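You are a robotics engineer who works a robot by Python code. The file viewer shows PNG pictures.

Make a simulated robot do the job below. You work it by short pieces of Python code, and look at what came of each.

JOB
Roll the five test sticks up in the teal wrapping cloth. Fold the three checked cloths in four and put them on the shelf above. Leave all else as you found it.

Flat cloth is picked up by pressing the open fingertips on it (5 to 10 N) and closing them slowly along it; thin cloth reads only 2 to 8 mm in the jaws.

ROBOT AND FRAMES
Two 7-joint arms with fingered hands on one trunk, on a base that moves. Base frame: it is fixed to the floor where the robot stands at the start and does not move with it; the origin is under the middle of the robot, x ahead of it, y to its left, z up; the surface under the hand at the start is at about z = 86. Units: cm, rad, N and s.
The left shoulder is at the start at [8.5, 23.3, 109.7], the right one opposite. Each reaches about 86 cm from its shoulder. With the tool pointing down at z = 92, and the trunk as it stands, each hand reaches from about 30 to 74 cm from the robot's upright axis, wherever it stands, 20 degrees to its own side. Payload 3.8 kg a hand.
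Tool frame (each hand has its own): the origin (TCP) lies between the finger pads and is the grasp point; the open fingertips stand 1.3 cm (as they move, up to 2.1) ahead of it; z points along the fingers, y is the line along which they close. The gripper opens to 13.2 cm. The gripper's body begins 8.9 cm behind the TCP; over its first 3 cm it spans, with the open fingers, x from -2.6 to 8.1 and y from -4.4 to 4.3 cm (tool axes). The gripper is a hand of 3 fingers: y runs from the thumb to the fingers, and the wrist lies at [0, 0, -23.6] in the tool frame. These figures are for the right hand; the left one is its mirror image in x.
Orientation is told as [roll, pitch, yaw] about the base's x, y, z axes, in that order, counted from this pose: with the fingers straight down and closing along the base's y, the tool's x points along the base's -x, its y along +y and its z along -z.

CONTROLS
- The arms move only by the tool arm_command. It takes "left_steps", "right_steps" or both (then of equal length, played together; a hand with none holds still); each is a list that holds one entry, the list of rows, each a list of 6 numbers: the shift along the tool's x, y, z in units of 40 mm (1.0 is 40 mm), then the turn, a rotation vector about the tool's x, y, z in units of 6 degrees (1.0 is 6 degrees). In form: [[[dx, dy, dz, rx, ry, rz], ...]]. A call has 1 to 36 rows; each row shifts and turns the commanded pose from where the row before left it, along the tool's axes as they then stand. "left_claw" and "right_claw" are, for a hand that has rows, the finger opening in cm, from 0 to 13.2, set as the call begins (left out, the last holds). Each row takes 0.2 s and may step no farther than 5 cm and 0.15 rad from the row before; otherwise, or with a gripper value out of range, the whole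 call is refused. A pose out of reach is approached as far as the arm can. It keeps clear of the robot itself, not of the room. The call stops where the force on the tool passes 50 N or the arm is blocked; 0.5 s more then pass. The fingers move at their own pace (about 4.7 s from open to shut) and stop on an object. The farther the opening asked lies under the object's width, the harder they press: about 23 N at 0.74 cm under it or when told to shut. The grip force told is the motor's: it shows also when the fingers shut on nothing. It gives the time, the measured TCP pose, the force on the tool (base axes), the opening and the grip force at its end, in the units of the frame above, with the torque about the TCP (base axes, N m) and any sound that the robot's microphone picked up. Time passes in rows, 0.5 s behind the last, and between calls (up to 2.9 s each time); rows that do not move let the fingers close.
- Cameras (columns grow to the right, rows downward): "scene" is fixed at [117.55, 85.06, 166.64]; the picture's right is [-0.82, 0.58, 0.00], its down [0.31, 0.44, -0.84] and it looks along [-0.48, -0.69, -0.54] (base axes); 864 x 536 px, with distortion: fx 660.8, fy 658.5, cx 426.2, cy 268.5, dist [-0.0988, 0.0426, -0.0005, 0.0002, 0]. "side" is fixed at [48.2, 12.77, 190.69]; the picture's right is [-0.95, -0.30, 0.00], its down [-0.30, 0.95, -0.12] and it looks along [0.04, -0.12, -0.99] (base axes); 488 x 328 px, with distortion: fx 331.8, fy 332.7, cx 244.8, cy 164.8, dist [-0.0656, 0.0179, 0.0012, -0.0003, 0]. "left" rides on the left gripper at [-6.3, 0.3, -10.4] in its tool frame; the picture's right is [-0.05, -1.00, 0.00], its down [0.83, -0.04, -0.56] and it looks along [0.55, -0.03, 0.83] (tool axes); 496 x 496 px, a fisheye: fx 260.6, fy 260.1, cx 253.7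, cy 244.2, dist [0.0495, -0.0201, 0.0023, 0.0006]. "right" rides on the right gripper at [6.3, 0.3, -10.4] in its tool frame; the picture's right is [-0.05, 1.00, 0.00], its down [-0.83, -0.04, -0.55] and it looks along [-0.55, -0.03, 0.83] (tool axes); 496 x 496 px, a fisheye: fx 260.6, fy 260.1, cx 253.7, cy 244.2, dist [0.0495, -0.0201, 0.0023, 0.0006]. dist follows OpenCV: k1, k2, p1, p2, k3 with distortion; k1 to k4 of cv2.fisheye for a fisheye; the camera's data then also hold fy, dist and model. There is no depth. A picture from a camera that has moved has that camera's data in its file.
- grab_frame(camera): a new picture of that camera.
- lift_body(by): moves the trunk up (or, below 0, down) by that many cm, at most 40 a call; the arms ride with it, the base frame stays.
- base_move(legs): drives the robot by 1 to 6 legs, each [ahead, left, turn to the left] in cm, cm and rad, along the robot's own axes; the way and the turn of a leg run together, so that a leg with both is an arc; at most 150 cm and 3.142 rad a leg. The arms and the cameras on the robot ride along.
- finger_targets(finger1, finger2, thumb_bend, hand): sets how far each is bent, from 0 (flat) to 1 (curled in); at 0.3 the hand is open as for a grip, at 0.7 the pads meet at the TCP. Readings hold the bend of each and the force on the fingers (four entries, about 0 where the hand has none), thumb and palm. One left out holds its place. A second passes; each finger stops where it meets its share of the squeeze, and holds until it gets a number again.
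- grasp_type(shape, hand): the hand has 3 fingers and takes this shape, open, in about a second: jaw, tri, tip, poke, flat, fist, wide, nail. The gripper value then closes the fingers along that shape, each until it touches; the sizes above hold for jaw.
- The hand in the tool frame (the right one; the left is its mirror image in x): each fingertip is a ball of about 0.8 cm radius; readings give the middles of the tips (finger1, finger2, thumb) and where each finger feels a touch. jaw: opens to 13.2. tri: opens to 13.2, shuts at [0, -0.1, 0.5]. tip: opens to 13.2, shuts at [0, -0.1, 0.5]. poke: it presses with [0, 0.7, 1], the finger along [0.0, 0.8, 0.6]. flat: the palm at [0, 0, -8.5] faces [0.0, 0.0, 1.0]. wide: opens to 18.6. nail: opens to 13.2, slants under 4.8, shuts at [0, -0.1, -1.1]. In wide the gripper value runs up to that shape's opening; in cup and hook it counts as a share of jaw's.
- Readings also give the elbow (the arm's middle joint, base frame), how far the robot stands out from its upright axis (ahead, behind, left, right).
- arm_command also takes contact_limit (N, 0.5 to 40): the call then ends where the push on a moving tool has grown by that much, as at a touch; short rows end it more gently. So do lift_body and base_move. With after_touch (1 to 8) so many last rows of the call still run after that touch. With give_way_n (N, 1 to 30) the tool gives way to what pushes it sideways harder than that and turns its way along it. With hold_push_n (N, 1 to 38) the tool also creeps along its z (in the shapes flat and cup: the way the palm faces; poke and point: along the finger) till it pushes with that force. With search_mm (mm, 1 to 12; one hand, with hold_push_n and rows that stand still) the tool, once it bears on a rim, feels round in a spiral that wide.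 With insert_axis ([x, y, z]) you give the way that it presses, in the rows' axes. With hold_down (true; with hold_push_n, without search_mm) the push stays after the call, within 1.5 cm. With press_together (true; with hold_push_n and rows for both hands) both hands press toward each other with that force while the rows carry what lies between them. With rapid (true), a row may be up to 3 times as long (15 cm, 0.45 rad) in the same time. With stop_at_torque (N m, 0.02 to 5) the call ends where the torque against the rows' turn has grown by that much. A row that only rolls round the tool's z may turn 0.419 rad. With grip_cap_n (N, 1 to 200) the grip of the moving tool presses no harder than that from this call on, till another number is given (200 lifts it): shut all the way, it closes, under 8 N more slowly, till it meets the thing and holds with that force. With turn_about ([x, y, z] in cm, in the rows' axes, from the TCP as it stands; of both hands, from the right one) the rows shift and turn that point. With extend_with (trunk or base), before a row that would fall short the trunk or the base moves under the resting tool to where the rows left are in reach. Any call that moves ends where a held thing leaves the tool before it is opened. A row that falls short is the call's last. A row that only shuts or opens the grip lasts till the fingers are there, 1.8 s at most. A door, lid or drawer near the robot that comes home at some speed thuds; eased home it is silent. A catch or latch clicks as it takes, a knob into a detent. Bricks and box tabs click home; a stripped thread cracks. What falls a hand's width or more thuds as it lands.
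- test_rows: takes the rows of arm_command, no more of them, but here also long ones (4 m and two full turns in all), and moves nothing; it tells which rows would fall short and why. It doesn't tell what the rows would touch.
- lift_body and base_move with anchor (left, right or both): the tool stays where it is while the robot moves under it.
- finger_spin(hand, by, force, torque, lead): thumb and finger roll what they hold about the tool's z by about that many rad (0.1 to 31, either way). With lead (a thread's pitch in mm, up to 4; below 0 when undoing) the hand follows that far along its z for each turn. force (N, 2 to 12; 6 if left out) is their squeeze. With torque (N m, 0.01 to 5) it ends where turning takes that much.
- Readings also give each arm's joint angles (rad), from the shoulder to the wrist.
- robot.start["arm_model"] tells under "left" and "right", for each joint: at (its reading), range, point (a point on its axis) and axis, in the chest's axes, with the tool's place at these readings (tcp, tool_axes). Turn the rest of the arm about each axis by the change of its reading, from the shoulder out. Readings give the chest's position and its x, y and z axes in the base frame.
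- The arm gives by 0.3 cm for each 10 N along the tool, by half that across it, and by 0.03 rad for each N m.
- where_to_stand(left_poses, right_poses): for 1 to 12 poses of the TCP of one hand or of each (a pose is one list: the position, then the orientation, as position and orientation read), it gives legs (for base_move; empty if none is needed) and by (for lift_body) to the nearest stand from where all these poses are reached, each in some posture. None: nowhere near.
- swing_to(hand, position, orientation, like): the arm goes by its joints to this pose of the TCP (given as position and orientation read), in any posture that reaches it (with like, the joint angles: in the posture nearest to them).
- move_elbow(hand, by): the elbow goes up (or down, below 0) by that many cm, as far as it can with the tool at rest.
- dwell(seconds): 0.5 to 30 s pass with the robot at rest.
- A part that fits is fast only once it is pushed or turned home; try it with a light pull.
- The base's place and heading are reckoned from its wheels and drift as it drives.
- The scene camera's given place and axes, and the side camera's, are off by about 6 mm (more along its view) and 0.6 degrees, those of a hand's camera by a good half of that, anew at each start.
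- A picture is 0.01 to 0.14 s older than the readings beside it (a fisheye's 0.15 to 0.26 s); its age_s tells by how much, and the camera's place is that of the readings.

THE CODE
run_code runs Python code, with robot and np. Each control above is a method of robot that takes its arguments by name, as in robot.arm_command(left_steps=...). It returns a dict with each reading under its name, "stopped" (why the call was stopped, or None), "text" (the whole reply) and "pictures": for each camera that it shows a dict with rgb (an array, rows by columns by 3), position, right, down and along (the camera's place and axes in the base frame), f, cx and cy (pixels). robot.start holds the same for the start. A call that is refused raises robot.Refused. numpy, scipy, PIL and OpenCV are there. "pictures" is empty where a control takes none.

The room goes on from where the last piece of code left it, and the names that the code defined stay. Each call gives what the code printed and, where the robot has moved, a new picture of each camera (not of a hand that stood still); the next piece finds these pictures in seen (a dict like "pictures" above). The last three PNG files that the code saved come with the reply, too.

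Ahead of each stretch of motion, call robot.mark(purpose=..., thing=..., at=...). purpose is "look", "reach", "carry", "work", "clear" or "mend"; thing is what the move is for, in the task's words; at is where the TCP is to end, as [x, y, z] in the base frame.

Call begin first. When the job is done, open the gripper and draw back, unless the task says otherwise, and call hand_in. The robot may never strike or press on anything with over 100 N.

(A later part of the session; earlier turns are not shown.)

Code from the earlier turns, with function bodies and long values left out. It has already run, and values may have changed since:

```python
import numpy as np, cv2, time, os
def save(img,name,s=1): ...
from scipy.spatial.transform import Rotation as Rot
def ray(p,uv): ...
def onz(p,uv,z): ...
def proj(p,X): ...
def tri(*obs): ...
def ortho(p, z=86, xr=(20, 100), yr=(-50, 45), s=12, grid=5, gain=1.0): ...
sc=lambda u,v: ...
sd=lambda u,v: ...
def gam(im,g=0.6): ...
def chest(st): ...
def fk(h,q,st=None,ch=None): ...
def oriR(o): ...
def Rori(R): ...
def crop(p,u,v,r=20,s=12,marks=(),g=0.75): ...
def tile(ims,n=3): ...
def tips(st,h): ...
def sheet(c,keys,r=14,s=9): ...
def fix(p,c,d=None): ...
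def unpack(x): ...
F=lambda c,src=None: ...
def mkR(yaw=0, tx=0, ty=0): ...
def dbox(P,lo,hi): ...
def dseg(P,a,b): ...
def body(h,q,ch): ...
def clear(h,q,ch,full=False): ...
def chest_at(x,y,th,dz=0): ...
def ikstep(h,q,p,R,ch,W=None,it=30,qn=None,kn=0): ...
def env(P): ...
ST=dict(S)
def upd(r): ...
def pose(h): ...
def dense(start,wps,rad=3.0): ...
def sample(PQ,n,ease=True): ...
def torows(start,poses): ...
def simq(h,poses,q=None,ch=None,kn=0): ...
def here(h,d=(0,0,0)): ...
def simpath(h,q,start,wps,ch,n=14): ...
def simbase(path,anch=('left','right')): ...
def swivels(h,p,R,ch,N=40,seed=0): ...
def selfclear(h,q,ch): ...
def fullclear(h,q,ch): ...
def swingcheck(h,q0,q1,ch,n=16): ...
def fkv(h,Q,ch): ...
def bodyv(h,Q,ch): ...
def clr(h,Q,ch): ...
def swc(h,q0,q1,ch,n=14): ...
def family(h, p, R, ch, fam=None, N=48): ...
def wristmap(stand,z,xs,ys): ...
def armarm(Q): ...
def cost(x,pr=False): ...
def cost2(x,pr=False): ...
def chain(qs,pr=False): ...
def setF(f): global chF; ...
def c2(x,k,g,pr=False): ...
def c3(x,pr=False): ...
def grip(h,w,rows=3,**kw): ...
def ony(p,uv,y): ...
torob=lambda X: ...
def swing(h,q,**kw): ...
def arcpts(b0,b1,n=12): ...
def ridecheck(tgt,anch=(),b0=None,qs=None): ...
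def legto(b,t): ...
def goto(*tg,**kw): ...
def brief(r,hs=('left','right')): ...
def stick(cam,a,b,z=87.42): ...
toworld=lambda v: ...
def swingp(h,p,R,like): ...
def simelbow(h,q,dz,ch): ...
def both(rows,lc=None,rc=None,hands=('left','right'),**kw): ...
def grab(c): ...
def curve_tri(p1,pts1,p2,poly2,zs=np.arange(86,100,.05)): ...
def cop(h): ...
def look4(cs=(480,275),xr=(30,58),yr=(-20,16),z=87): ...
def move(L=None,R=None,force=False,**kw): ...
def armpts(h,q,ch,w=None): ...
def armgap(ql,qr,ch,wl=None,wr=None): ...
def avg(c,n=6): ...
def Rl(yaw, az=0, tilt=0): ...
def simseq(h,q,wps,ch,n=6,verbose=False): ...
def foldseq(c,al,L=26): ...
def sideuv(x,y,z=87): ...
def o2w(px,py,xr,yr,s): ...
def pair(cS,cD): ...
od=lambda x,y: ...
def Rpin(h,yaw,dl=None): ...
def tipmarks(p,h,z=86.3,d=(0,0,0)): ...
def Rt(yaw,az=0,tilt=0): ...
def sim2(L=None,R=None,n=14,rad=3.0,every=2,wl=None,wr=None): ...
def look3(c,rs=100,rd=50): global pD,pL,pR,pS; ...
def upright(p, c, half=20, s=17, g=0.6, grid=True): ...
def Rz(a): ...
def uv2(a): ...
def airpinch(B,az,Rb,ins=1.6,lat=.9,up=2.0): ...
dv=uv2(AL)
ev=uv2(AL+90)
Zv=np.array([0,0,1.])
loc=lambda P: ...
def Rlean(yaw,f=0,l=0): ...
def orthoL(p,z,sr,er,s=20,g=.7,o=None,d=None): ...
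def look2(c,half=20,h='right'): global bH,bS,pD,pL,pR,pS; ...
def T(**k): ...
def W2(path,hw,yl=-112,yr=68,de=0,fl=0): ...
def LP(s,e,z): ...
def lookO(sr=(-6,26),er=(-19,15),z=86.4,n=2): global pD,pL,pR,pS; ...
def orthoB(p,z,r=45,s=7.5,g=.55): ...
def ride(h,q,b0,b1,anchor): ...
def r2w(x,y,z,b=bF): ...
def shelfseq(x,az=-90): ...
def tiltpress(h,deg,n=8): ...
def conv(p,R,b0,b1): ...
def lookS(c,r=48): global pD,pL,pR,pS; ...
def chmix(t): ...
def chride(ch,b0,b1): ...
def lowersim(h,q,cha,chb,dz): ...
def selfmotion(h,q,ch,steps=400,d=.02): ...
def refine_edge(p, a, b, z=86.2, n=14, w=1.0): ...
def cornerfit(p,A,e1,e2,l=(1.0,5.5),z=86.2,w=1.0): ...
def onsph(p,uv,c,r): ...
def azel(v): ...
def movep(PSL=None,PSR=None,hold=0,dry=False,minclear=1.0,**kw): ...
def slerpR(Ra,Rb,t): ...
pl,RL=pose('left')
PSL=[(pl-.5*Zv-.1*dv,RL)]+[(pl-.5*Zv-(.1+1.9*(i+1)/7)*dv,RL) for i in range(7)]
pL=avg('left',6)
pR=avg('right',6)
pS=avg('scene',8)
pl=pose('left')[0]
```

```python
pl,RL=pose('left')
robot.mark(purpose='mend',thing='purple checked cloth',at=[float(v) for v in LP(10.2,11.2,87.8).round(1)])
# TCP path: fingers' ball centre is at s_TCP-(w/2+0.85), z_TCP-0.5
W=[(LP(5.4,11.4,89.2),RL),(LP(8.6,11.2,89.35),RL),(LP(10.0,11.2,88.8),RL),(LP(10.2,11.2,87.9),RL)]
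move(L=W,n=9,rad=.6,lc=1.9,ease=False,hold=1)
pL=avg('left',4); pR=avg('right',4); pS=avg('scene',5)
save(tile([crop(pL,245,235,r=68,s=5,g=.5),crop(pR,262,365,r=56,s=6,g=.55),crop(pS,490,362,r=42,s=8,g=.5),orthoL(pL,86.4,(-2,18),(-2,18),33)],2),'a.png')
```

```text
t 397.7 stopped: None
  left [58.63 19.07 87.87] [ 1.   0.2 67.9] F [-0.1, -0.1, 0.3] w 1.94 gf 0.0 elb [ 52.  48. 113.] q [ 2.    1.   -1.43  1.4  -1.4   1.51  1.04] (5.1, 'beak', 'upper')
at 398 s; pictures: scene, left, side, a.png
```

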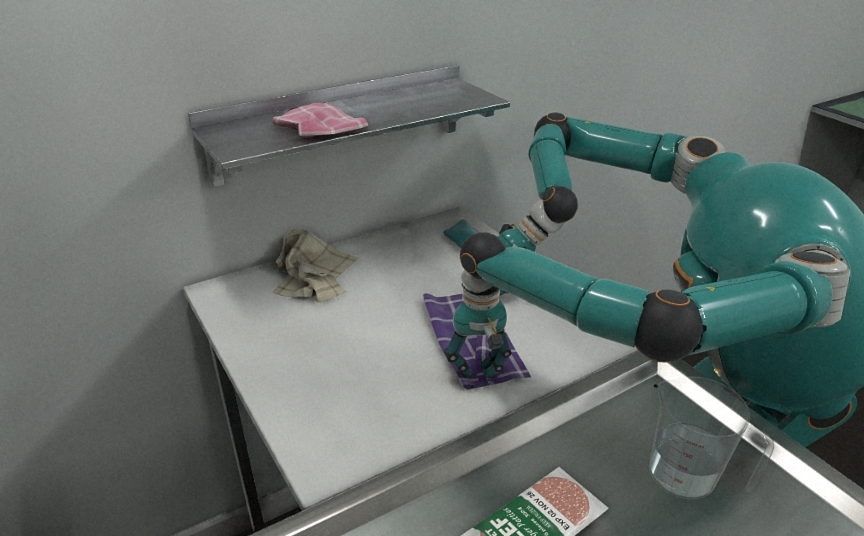

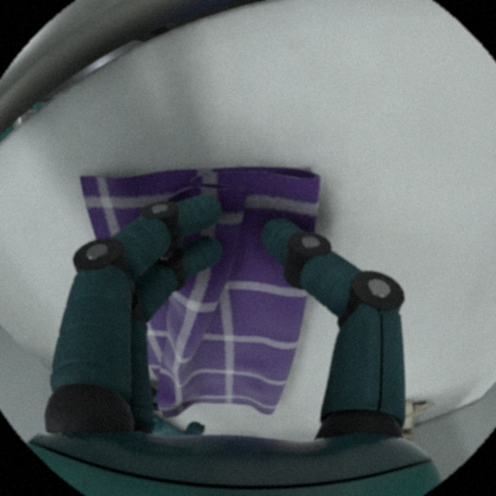

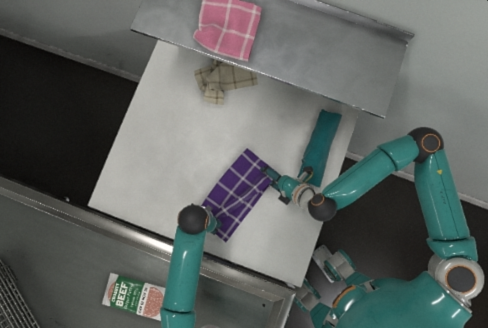

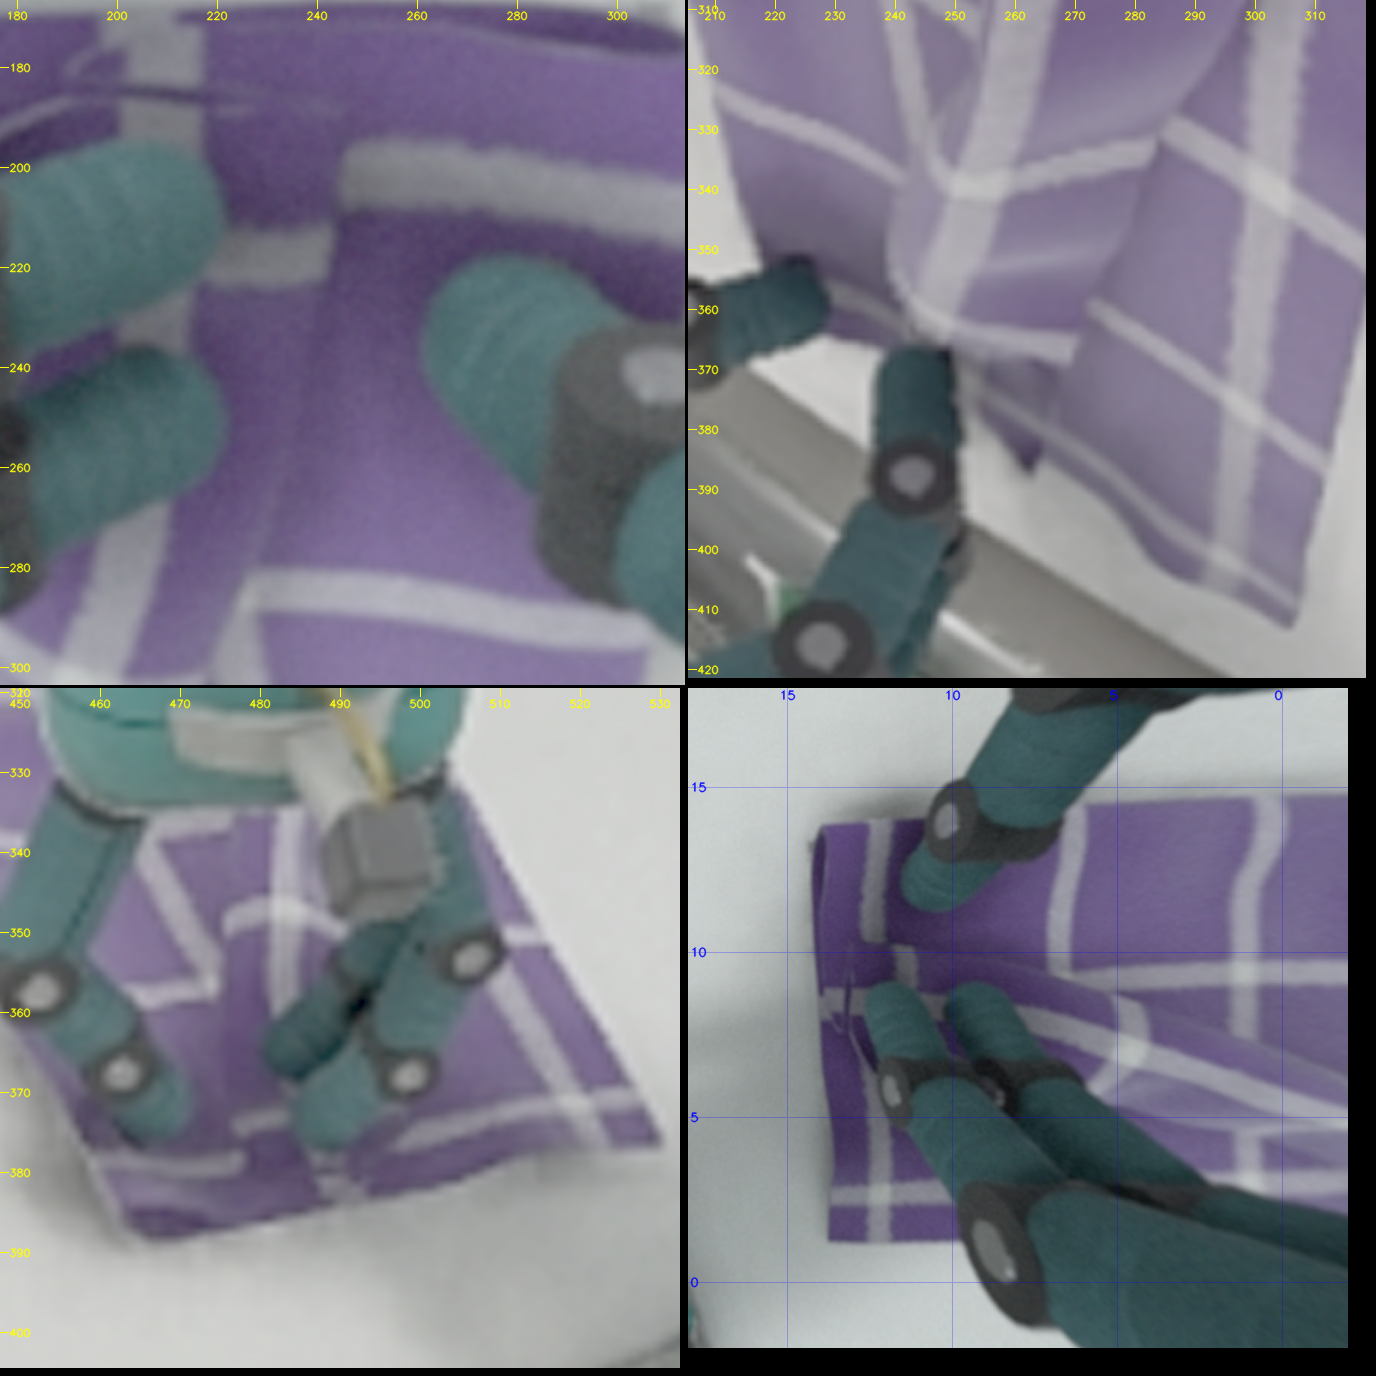

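```python
robot.mark(purpose='mend',thing='purple checked cloth',at=[float(v) for v in LP(7.3,11.4,87.6).round(1)])
both(2,hands=('left',),hold_push_n=3.5); print(cop('left'))
pl,RL=pose('left')
PSL=[(pl+(-2.9*dv+.3*ev)*(i+1)/10,RL) for i in range(10)]
movep(PSL,None,hold=1,left_claw=7.7,hold_push_n=3.5); print(cop('left'))
lookO(sr=(-6,22),er=(-17,19))
```

```text
t 398.4 stopped: None
  left [58.62 19.08 87.72] [ 1.   0.3 67.9] F [-0.1, -0.4, 1.6] w 1.94 gf 0.0 elb [ 52.  48. 113.] q [ 2.    0.99 -1.43  1.41 -1.4   1.51  1.04] (5.0, 'beak', 'upper')
[-4.74  5.88]
sim left (5.1, 'beak', 'upper') 0.0 margin 0.5 [ 1.99  1.05 -1.42  1.56 -1.4   1.49  1.13]
t 401.1 stopped: None
  left [56.1  20.43 87.45] [ 1.2  0.2 67.9] F [0.9, -0.9, 3.6] w 7.72 gf 0.1 elb [ 52.  50. 113.] q [ 1.99  1.05 -1.42  1.55 -1.41  1.49  1.13] (5.1, 'beak', 'upper')
[-2.28  6.4 ]
at 401 s; pictures: scene, left, side, a.png
```

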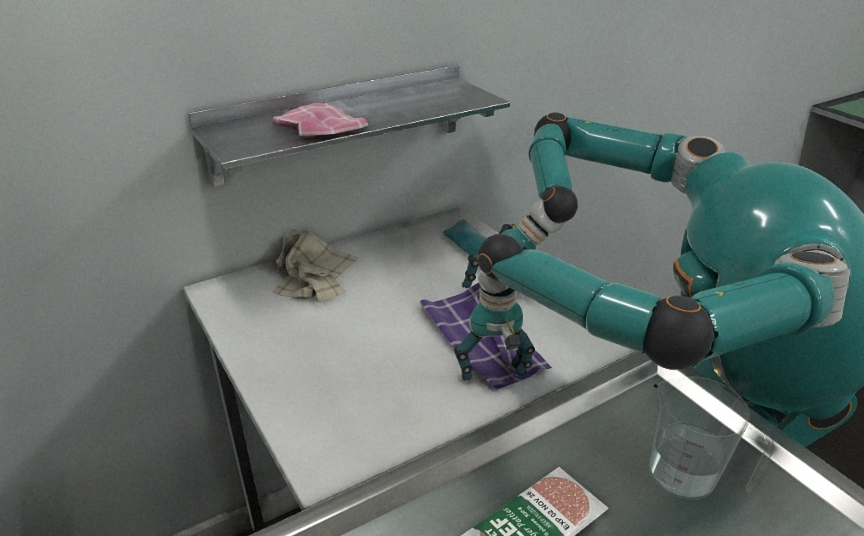

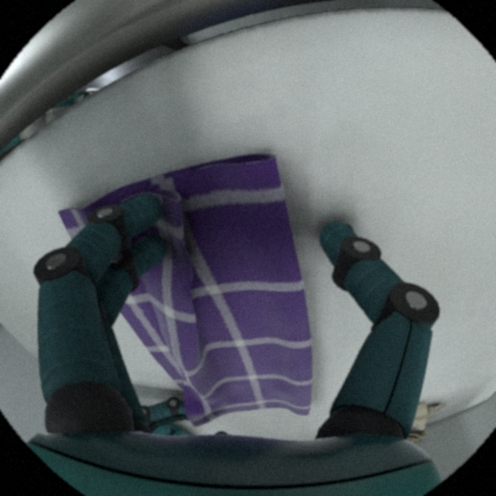

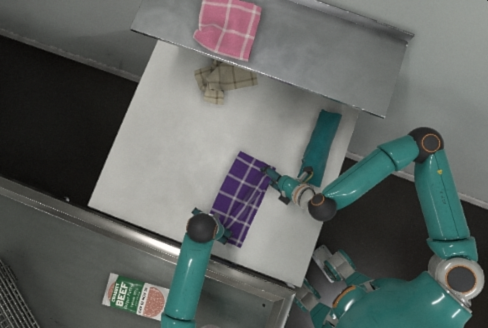

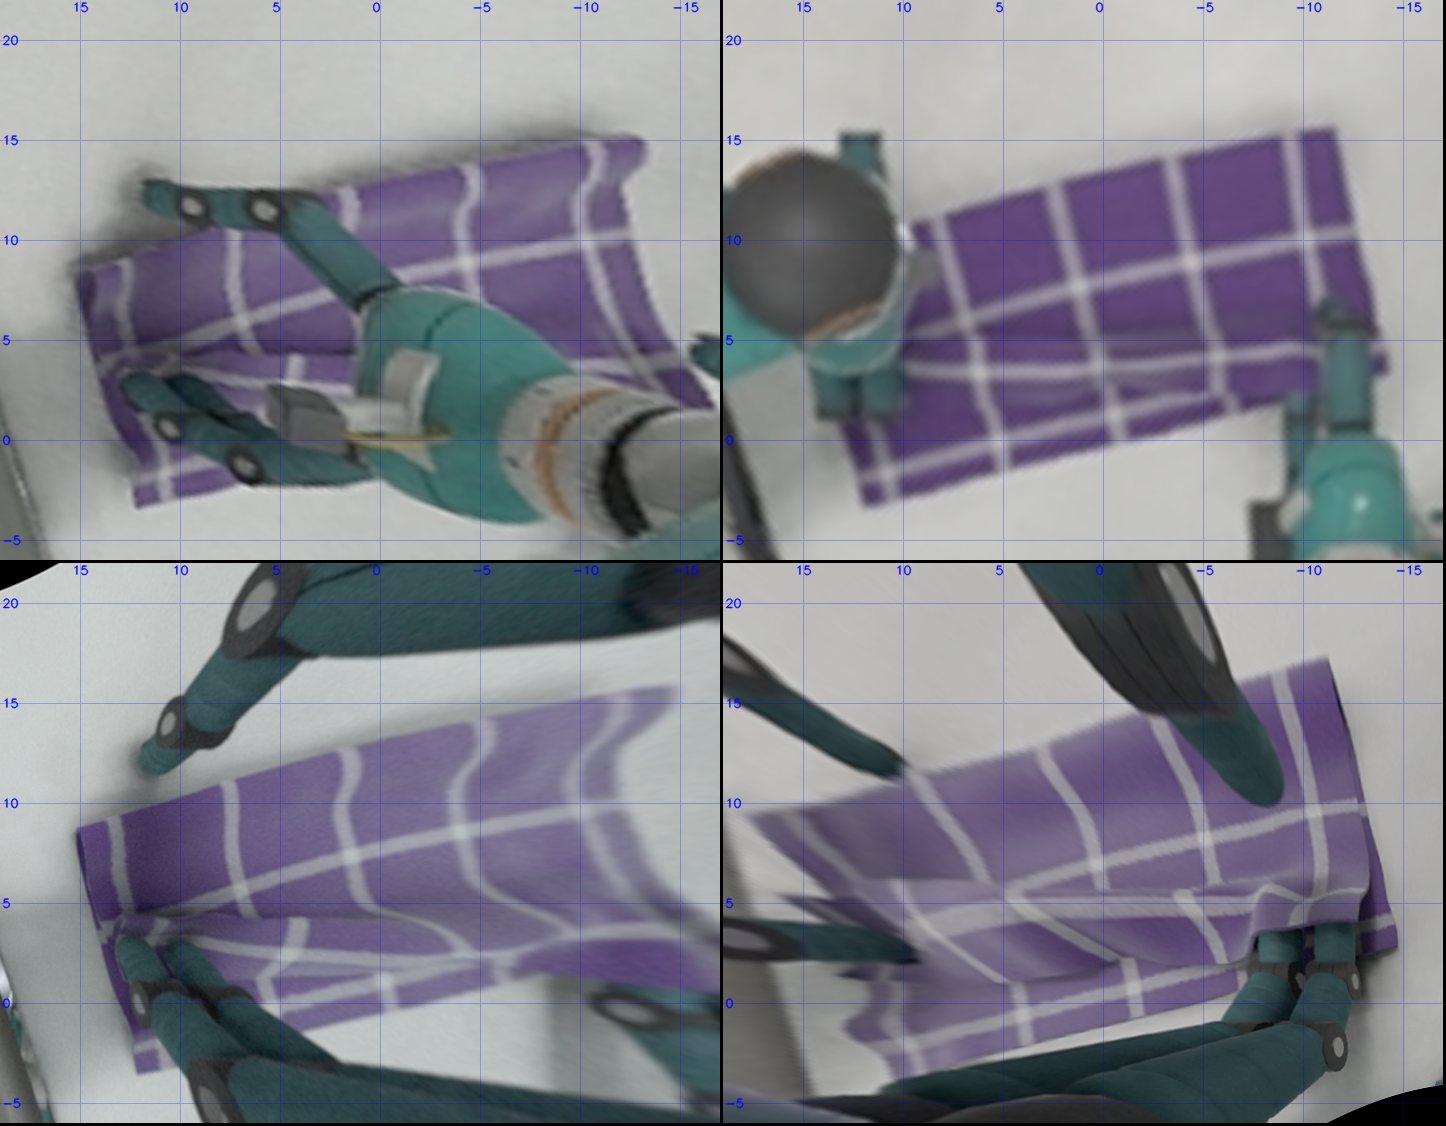

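```python
pL=avg('left',5); pS=avg('scene',6); pR=avg('right',4)
o_=LP(-3.5,12.2,0); d_=uv2(-22+13)
save(tile([crop(pL,190,235,r=85,s=4,g=.5),crop(pS,515,362,r=42,s=8,g=.5),orthoL(pL,86.5,(-2,16),(-15,3),38,o=o_,d=d_),orthoL(pS,86.5,(-2,16),(-15,3),38,o=o_,d=d_)],2),'a.png')
e_=np.array([-d_[1],d_[0],0]); loc2=lambda P:np.round([(P-o_)@d_,(P-o_)@e_,P[2]],2)
print([loc2(t) for t in tips(ST,'left')],ST['left_fingertips'],ST['left_finger forces'],ST['left_ft_torque'],ST['left_force'])
```

```text
[array([ 6.12, -0.87, 87.  ]), array([ 5.56, -3.17, 87.13]), array([14.94, -4.19, 86.9 ])] [[-1.21, 4.65, 0.54], [1.16, 4.68, 0.42], [0.02, -4.69, 0.45]] [0.0, 0.0, 0.0, 0.1, 0.0, 0.0] [0.15, 0.17, -0.01] [0.9, -0.9, 3.6]
at 401 s; pictures: a.png
```

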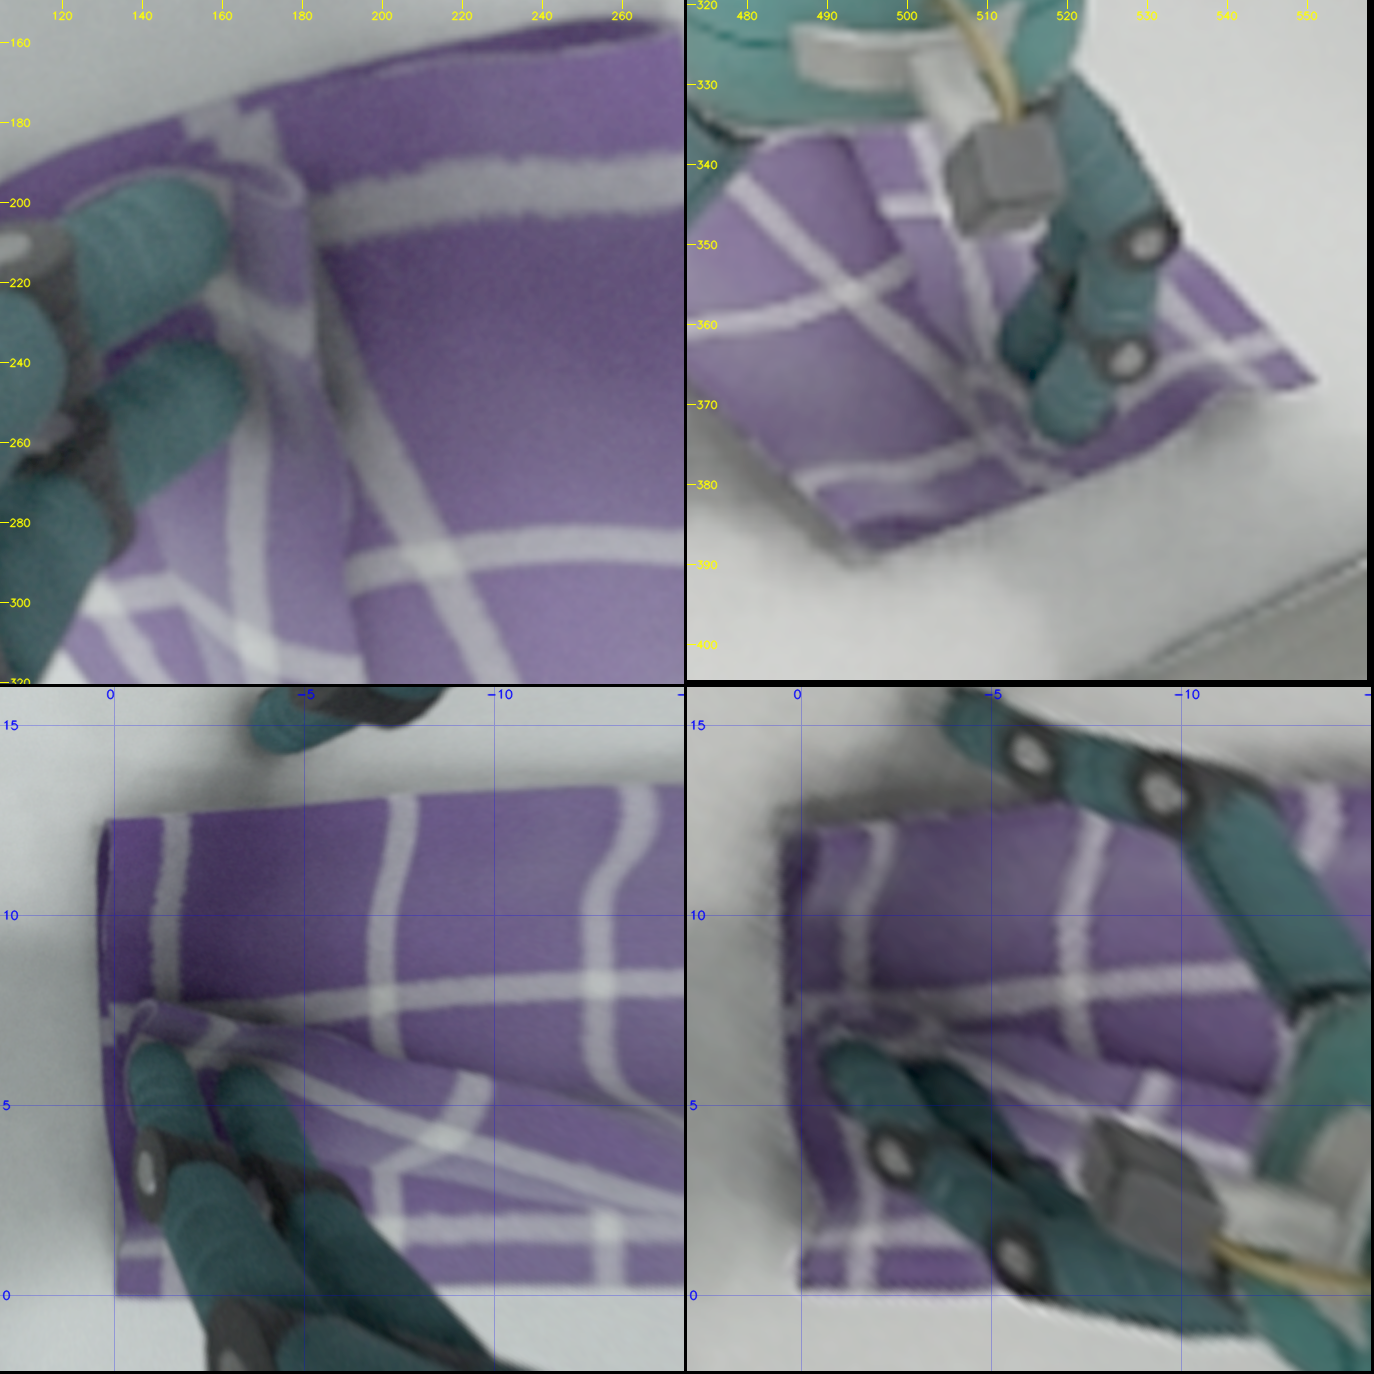

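```python
L2=lambda s,e,z:o_+s*d_+e*e_+z*Zv
pl,RL=pose('left'); R1=Rpin('left',81,2.8)
a=L2(8.2,-2.4,89.0)
PSL=[(pl+1.2*Zv,RL)]+[(pl*(1-t)+a*t+(1-t)*1.55*Zv,slerpR(RL,R1,t)) for t in np.linspace(0,1,10)[1:]]+[(a,R1),(L2(8.2,-2.4,88.1),R1)]
movep(PSL,None,hold=1,left_claw=2.3)
F0=np.array(ST['left_force']); T0=np.array(ST['left_ft_torque']); print(F0,T0)
def cop2(h='left'):
    Fv=np.array(ST[h+'_force'])-F0; T_=(np.array(ST[h+'_ft_torque'])-T0)*100; R=pose(h)[1]
    c=np.array([-T_[1]-1.4*Fv[0],T_[0]-1.4*Fv[1],0])/max(Fv[2],.5); return (R.T@c)[:2].round(2),Fv.round(1)
both(4,hands=('left',),hold_push_n=8); print(cop2(),cop('left'),ST['left_finger forces'])
pL=avg('left',4); pS=avg('scene',4)
save(tile([crop(pL,240,225,r=85,s=4,g=.5),crop(pS,515,362,r=42,s=8,g=.5)],2),'a.png')
```

```text
sim left (5.4, 'beak', 'upper') 0.0 margin 0.49 [ 2.    1.09 -1.42  1.63 -1.37  1.5   1.4 ]
t 404.1 stopped: None
  left [54.01 21.47 87.92] [ 2.5  0.1 80.7] F [0.4, -0.8, 0.3] w 2.28 gf 0.1 elb [ 52.  51. 114.] q [ 1.99  1.09 -1.41  1.64 -1.38  1.49  1.4 ] (5.3, 'beak', 'upper')
[ 0.4 -0.8  0.3] [ 0.14  0.07 -0.02]
t 405.3 stopped: None
  left [54.01 21.45 87.55] [ 2.3  0.2 80.7] F [0.9, 0.6, 8.5] w 2.33 gf 0.0 elb [ 52.  51. 113.] q [ 1.98  1.09 -1.42  1.64 -1.39  1.48  1.41] (5.2, 'beak', 'upper')
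(array([ 0.07, -1.04]), array([0.5, 1.4, 8.2])) [-1.54  0.17] [0.0, 0.0, 0.1, 0.0, 0.0, 0.0]
at 405 s; pictures: scene, left, side, a.png
```

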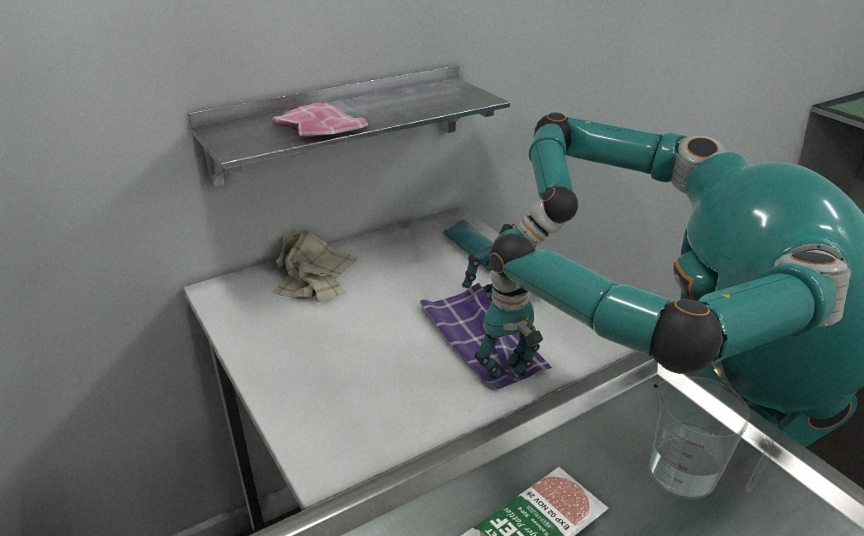

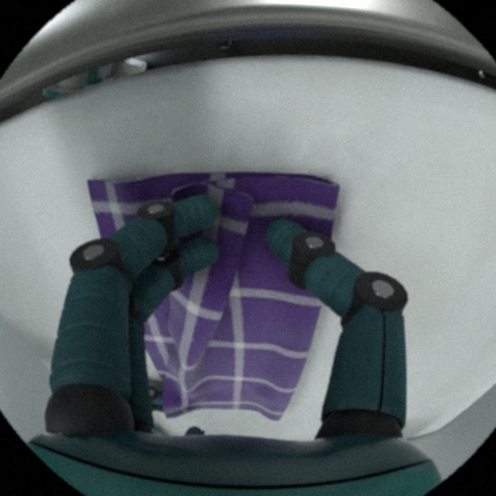

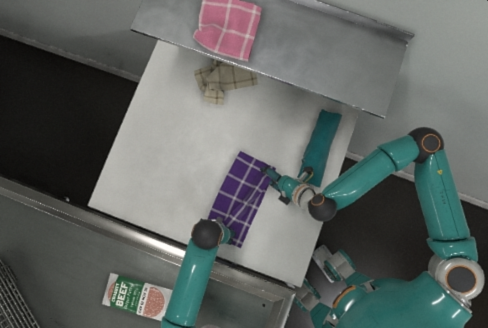

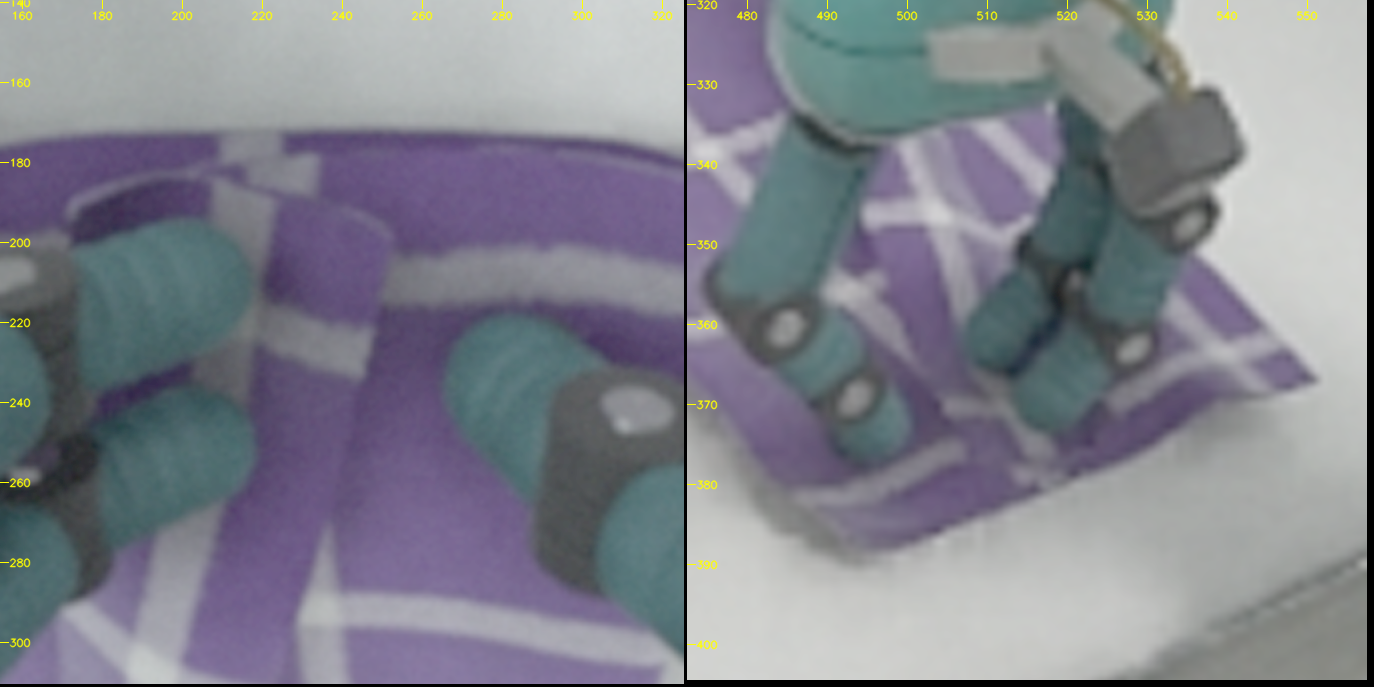

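```python
robot.mark(purpose='mend',thing='purple checked cloth',at=[float(v) for v in L2(5.8,-2.2,87.5).round(1)])
pl,RL=pose('left'); R2=RL@Rot.from_euler('x',1.1,degrees=True).as_matrix()
PSL=[(pl+(-1.25*d_+.1*e_)*(i+1)/5,slerpR(RL,R2,(i+1)/5)) for i in range(5)]
movep(PSL,None,hold=1,left_claw=4.8,hold_push_n=8); print(cop2(),cop('left'),ST['left_finger forces'])
pL=avg('left',4); pS=avg('scene',4)
save(tile([crop(pL,220,225,r=85,s=4,g=.5),crop(pS,515,362,r=42,s=8,g=.5),orthoL(pL,86.5,(-2,16),(-15,3),38,o=o_,d=d_)],2),'a.png')
```

```text
sim left (5.2, 'beak', 'upper') 0.0 margin 0.52 [ 1.99  1.1  -1.42  1.71 -1.41  1.47  1.46]
t 407.0 stopped: None
  left [52.71 21.77 87.24] [ 1.7  0.3 81.1] F [0.7, -0.6, 7.9] w 2.38 gf 2.1 elb [ 52.  52. 113.] q [ 1.98  1.1  -1.42  1.71 -1.4   1.47  1.47] (5.2, 'beak', 'upper')
(array([-0.02,  0.46]), array([0.3, 0.2, 7.6])) [-1.77  1.68] [0.0, 0.0, 0.0, 0.0, 0.0, 0.0]
at 407 s; pictures: scene, left, side, a.png
```

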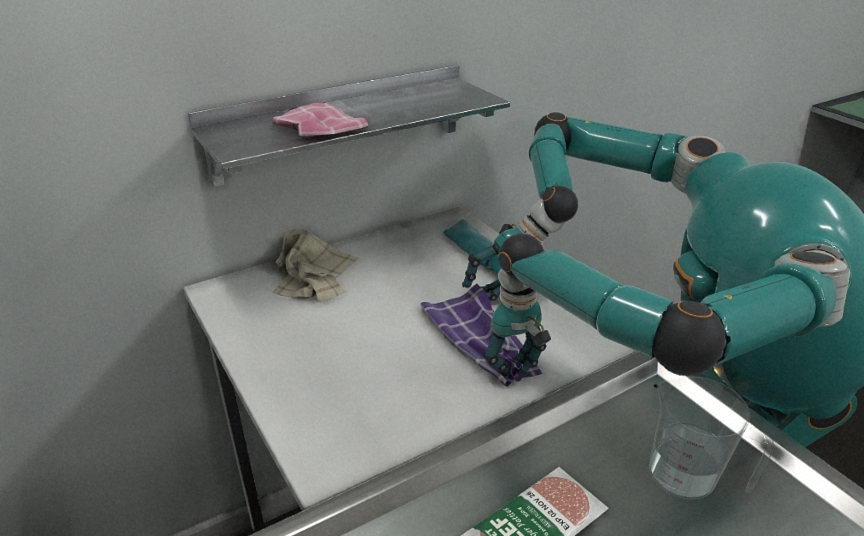

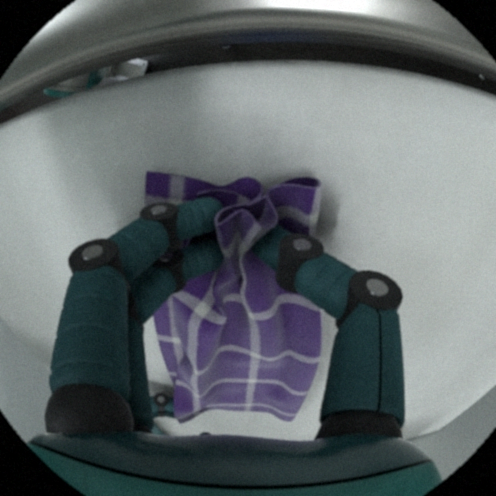

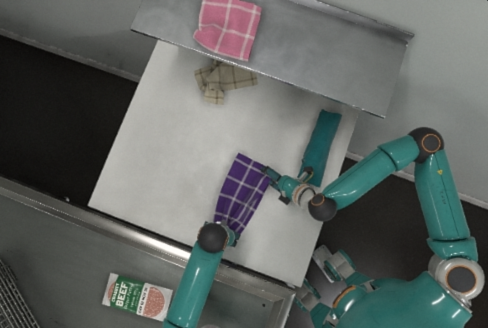

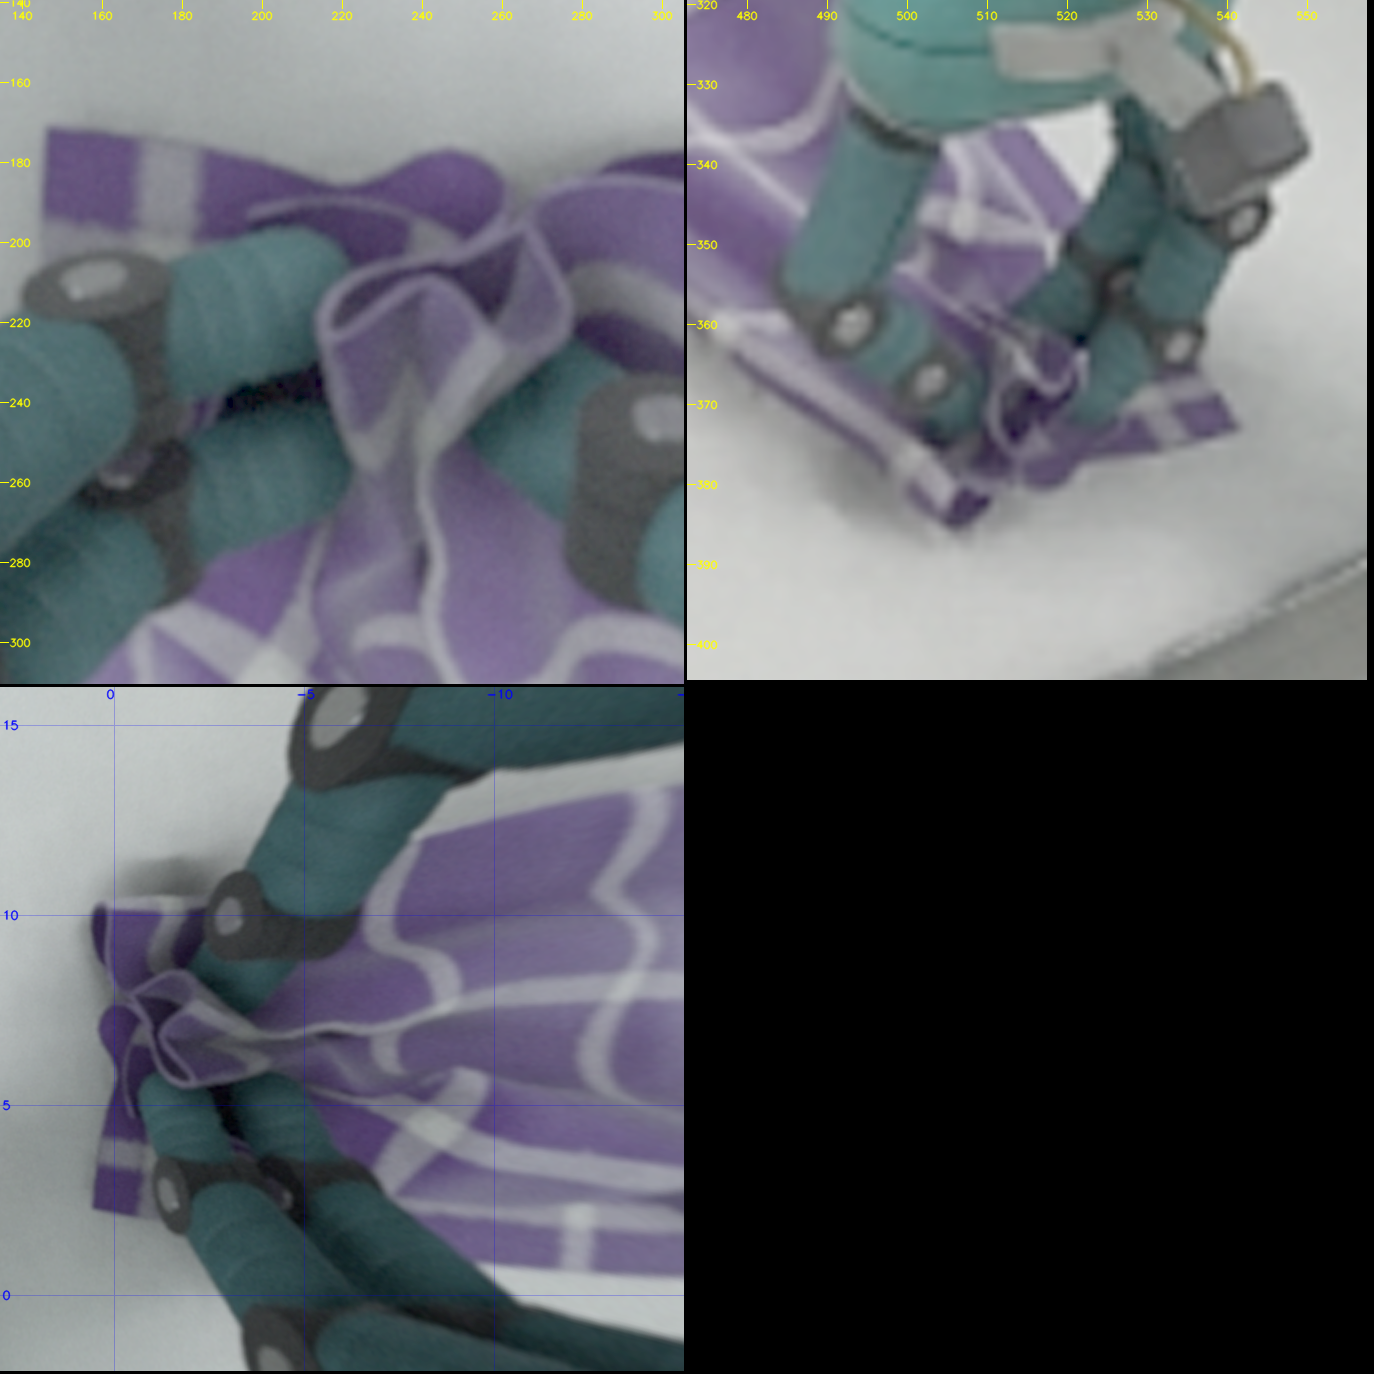

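```python
print(ST['text']); print(ST['left_bend'],ST['left_fingertips'])
pL=avg('left',2); pR=avg('right',3)
save(tile([gam(pL['rgb'],.6),gam(pR['rgb'],.6)],2),'a.png',1.5)
```

```text
time: 0.0
left_position: [47.29, 18.12, 104.42]
left_orientation: [0.0, 0.002, 0.0]
left_force: [0.0, 0.0, 0.0]
left_ft_torque: [0.0, 0.0, 0.0]
left_grip_width: 13.19
left_grip_force: 0.1
left_shape: jaw
left_bend: [0.3, 0.3, 0.3]
left_finger forces: [0.1, 0.0, 0.0, 0.1, 0.0, 0.0]
left_fingertips: [[-1.2, 7.4, 0.58], [1.15, 7.45, 0.47], [0.04, -7.49, 0.49]]
left_joint angles: [2.368, 1.265, -1.44, 1.796, -1.117, 1.698, -0.504]
left_elbow: [30.79, 42.5, 122.99]
right_position: [56.31, -9.77, 94.64]
right_orientation: [0.007, 0.004, 0.0]
right_force: [0.0, 0.0, 0.0]
right_ft_torque: [0.0, 0.0, 0.0]
right_grip_width: 13.19
right_grip_force: 0.0
right_shape: jaw
right_bend: [0.3, 0.3, 0.3]
right_finger forces: [0.0, 0.0, 0.0, 0.0, 0.0, 0.0]
right_fingertips: [[1.18, 7.42, 0.54], [-1.17, 7.41, 0.55], [-0.03, -7.45, 0.41]]
right_joint angles: [2.707, -0.305, 2.379, 1.431, 1.208, 1.463, 1.14]
right_elbow: [28.29, -0.01, 120.7]
trunk travel left (down, up): [-38.2, 9.9]
robot x, y, heading: [-0.11, -0.17, -0.006]
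stands out: [61.0, 28.0, 49.0, 31.0]
chest position: [3.92, -0.01, 108.17]
chest axes: [[0.8989, 0.0, -0.4382], [0.0, 1.0, 0.0], [0.4382, 0.0, 0.8989]]
[0.66, 0.66, 0.65] [[-1.25, 1.63, 0.25], [1.17, 1.59, 0.27], [-0.03, -1.35, 0.06]]
at 407 s; pictures: a.png
```

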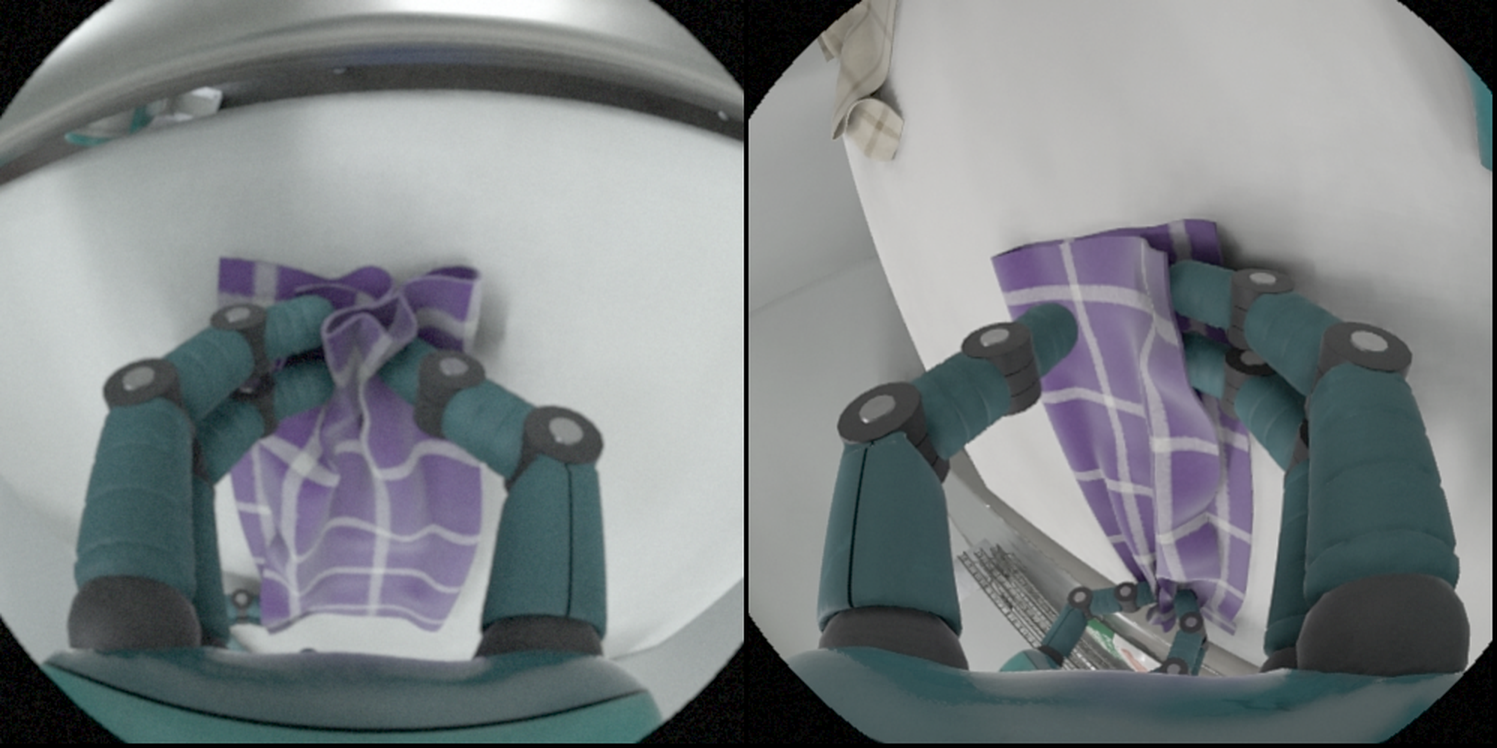

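```python
pl,RL=pose('left')
robot.mark(purpose='mend',thing='purple checked cloth',at=[float(v) for v in (pl+7*Zv).round(1)])
r=movep([(pl+z*Zv,RL) for z in (.5,.8,1.2,2.5,4.5,6.2,7)],None,hold=1,left_claw=5.5); print(r['text'][:900])
lookO(sr=(-8,20),er=(-17,19))
```

```text
sim left (5.3, 'beak', 'upper') 0.0 margin 0.41 [ 2.09  1.12 -1.37  1.67 -1.31  1.6   1.45]
t 408.9 stopped: None
  left [52.7  21.79 93.88] [ 1.7  0.2 81.1] F [0.6, -0.6, -0.4] w 5.54 gf 0.1 elb [ 52.  52. 116.] q [ 2.08  1.12 -1.36  1.68 -1.32  1.6   1.46] (6.9, 'beak', 'upper')
time: 408.9
left_position: [52.7, 21.79, 93.88]
left_orientation: [0.03, 0.003, 1.415]
left_force: [0.6, -0.6, -0.4]
left_ft_torque: [0.09, 0.09, -0.01]
left_grip_width: 5.54
left_grip_force: 0.1
left_shape: tip
left_bend: [0.53, 0.53, 0.53]
left_finger forces: [0.0, 0.0, 0.0, 0.0, 0.0, 0.0]
left_fingertips: [[-1.2, 3.48, 0.46], [1.17, 3.61, 0.51], [0.01, -3.67, 0.39]]
left_joint angles: [2.075, 1.121, -1.358, 1.679, -1.321, 1.595, 1.456]
left_elbow: [51.72, 51.6, 116.11]
right_position: [44.51, 0.82, 89.45]
right_orientation: [-0.747, -0.003, 1.183]
right_force: [0.0, 0.2, 0.9]
right_ft_torque: [0.03, 0.1, -0.01]
right_grip_width: 2.48
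right_grip_force: 0.1
right_shape: jaw
right_bend: [0.63, 0.62, 0.62]
right_finger forces: [0.0, 0.1, 0.1, 0.1, 0.1, 0.0]
right_fingertips: [[1.23, 1.99, 0.57], [-1.24, 2.02, 0.43], [0.0, -2.09, 0.38]]
right_joint angles: [1.873, 0.991, -1.347, 2.101, -2.
at 409 s; pictures: scene, left, side, a.png
```

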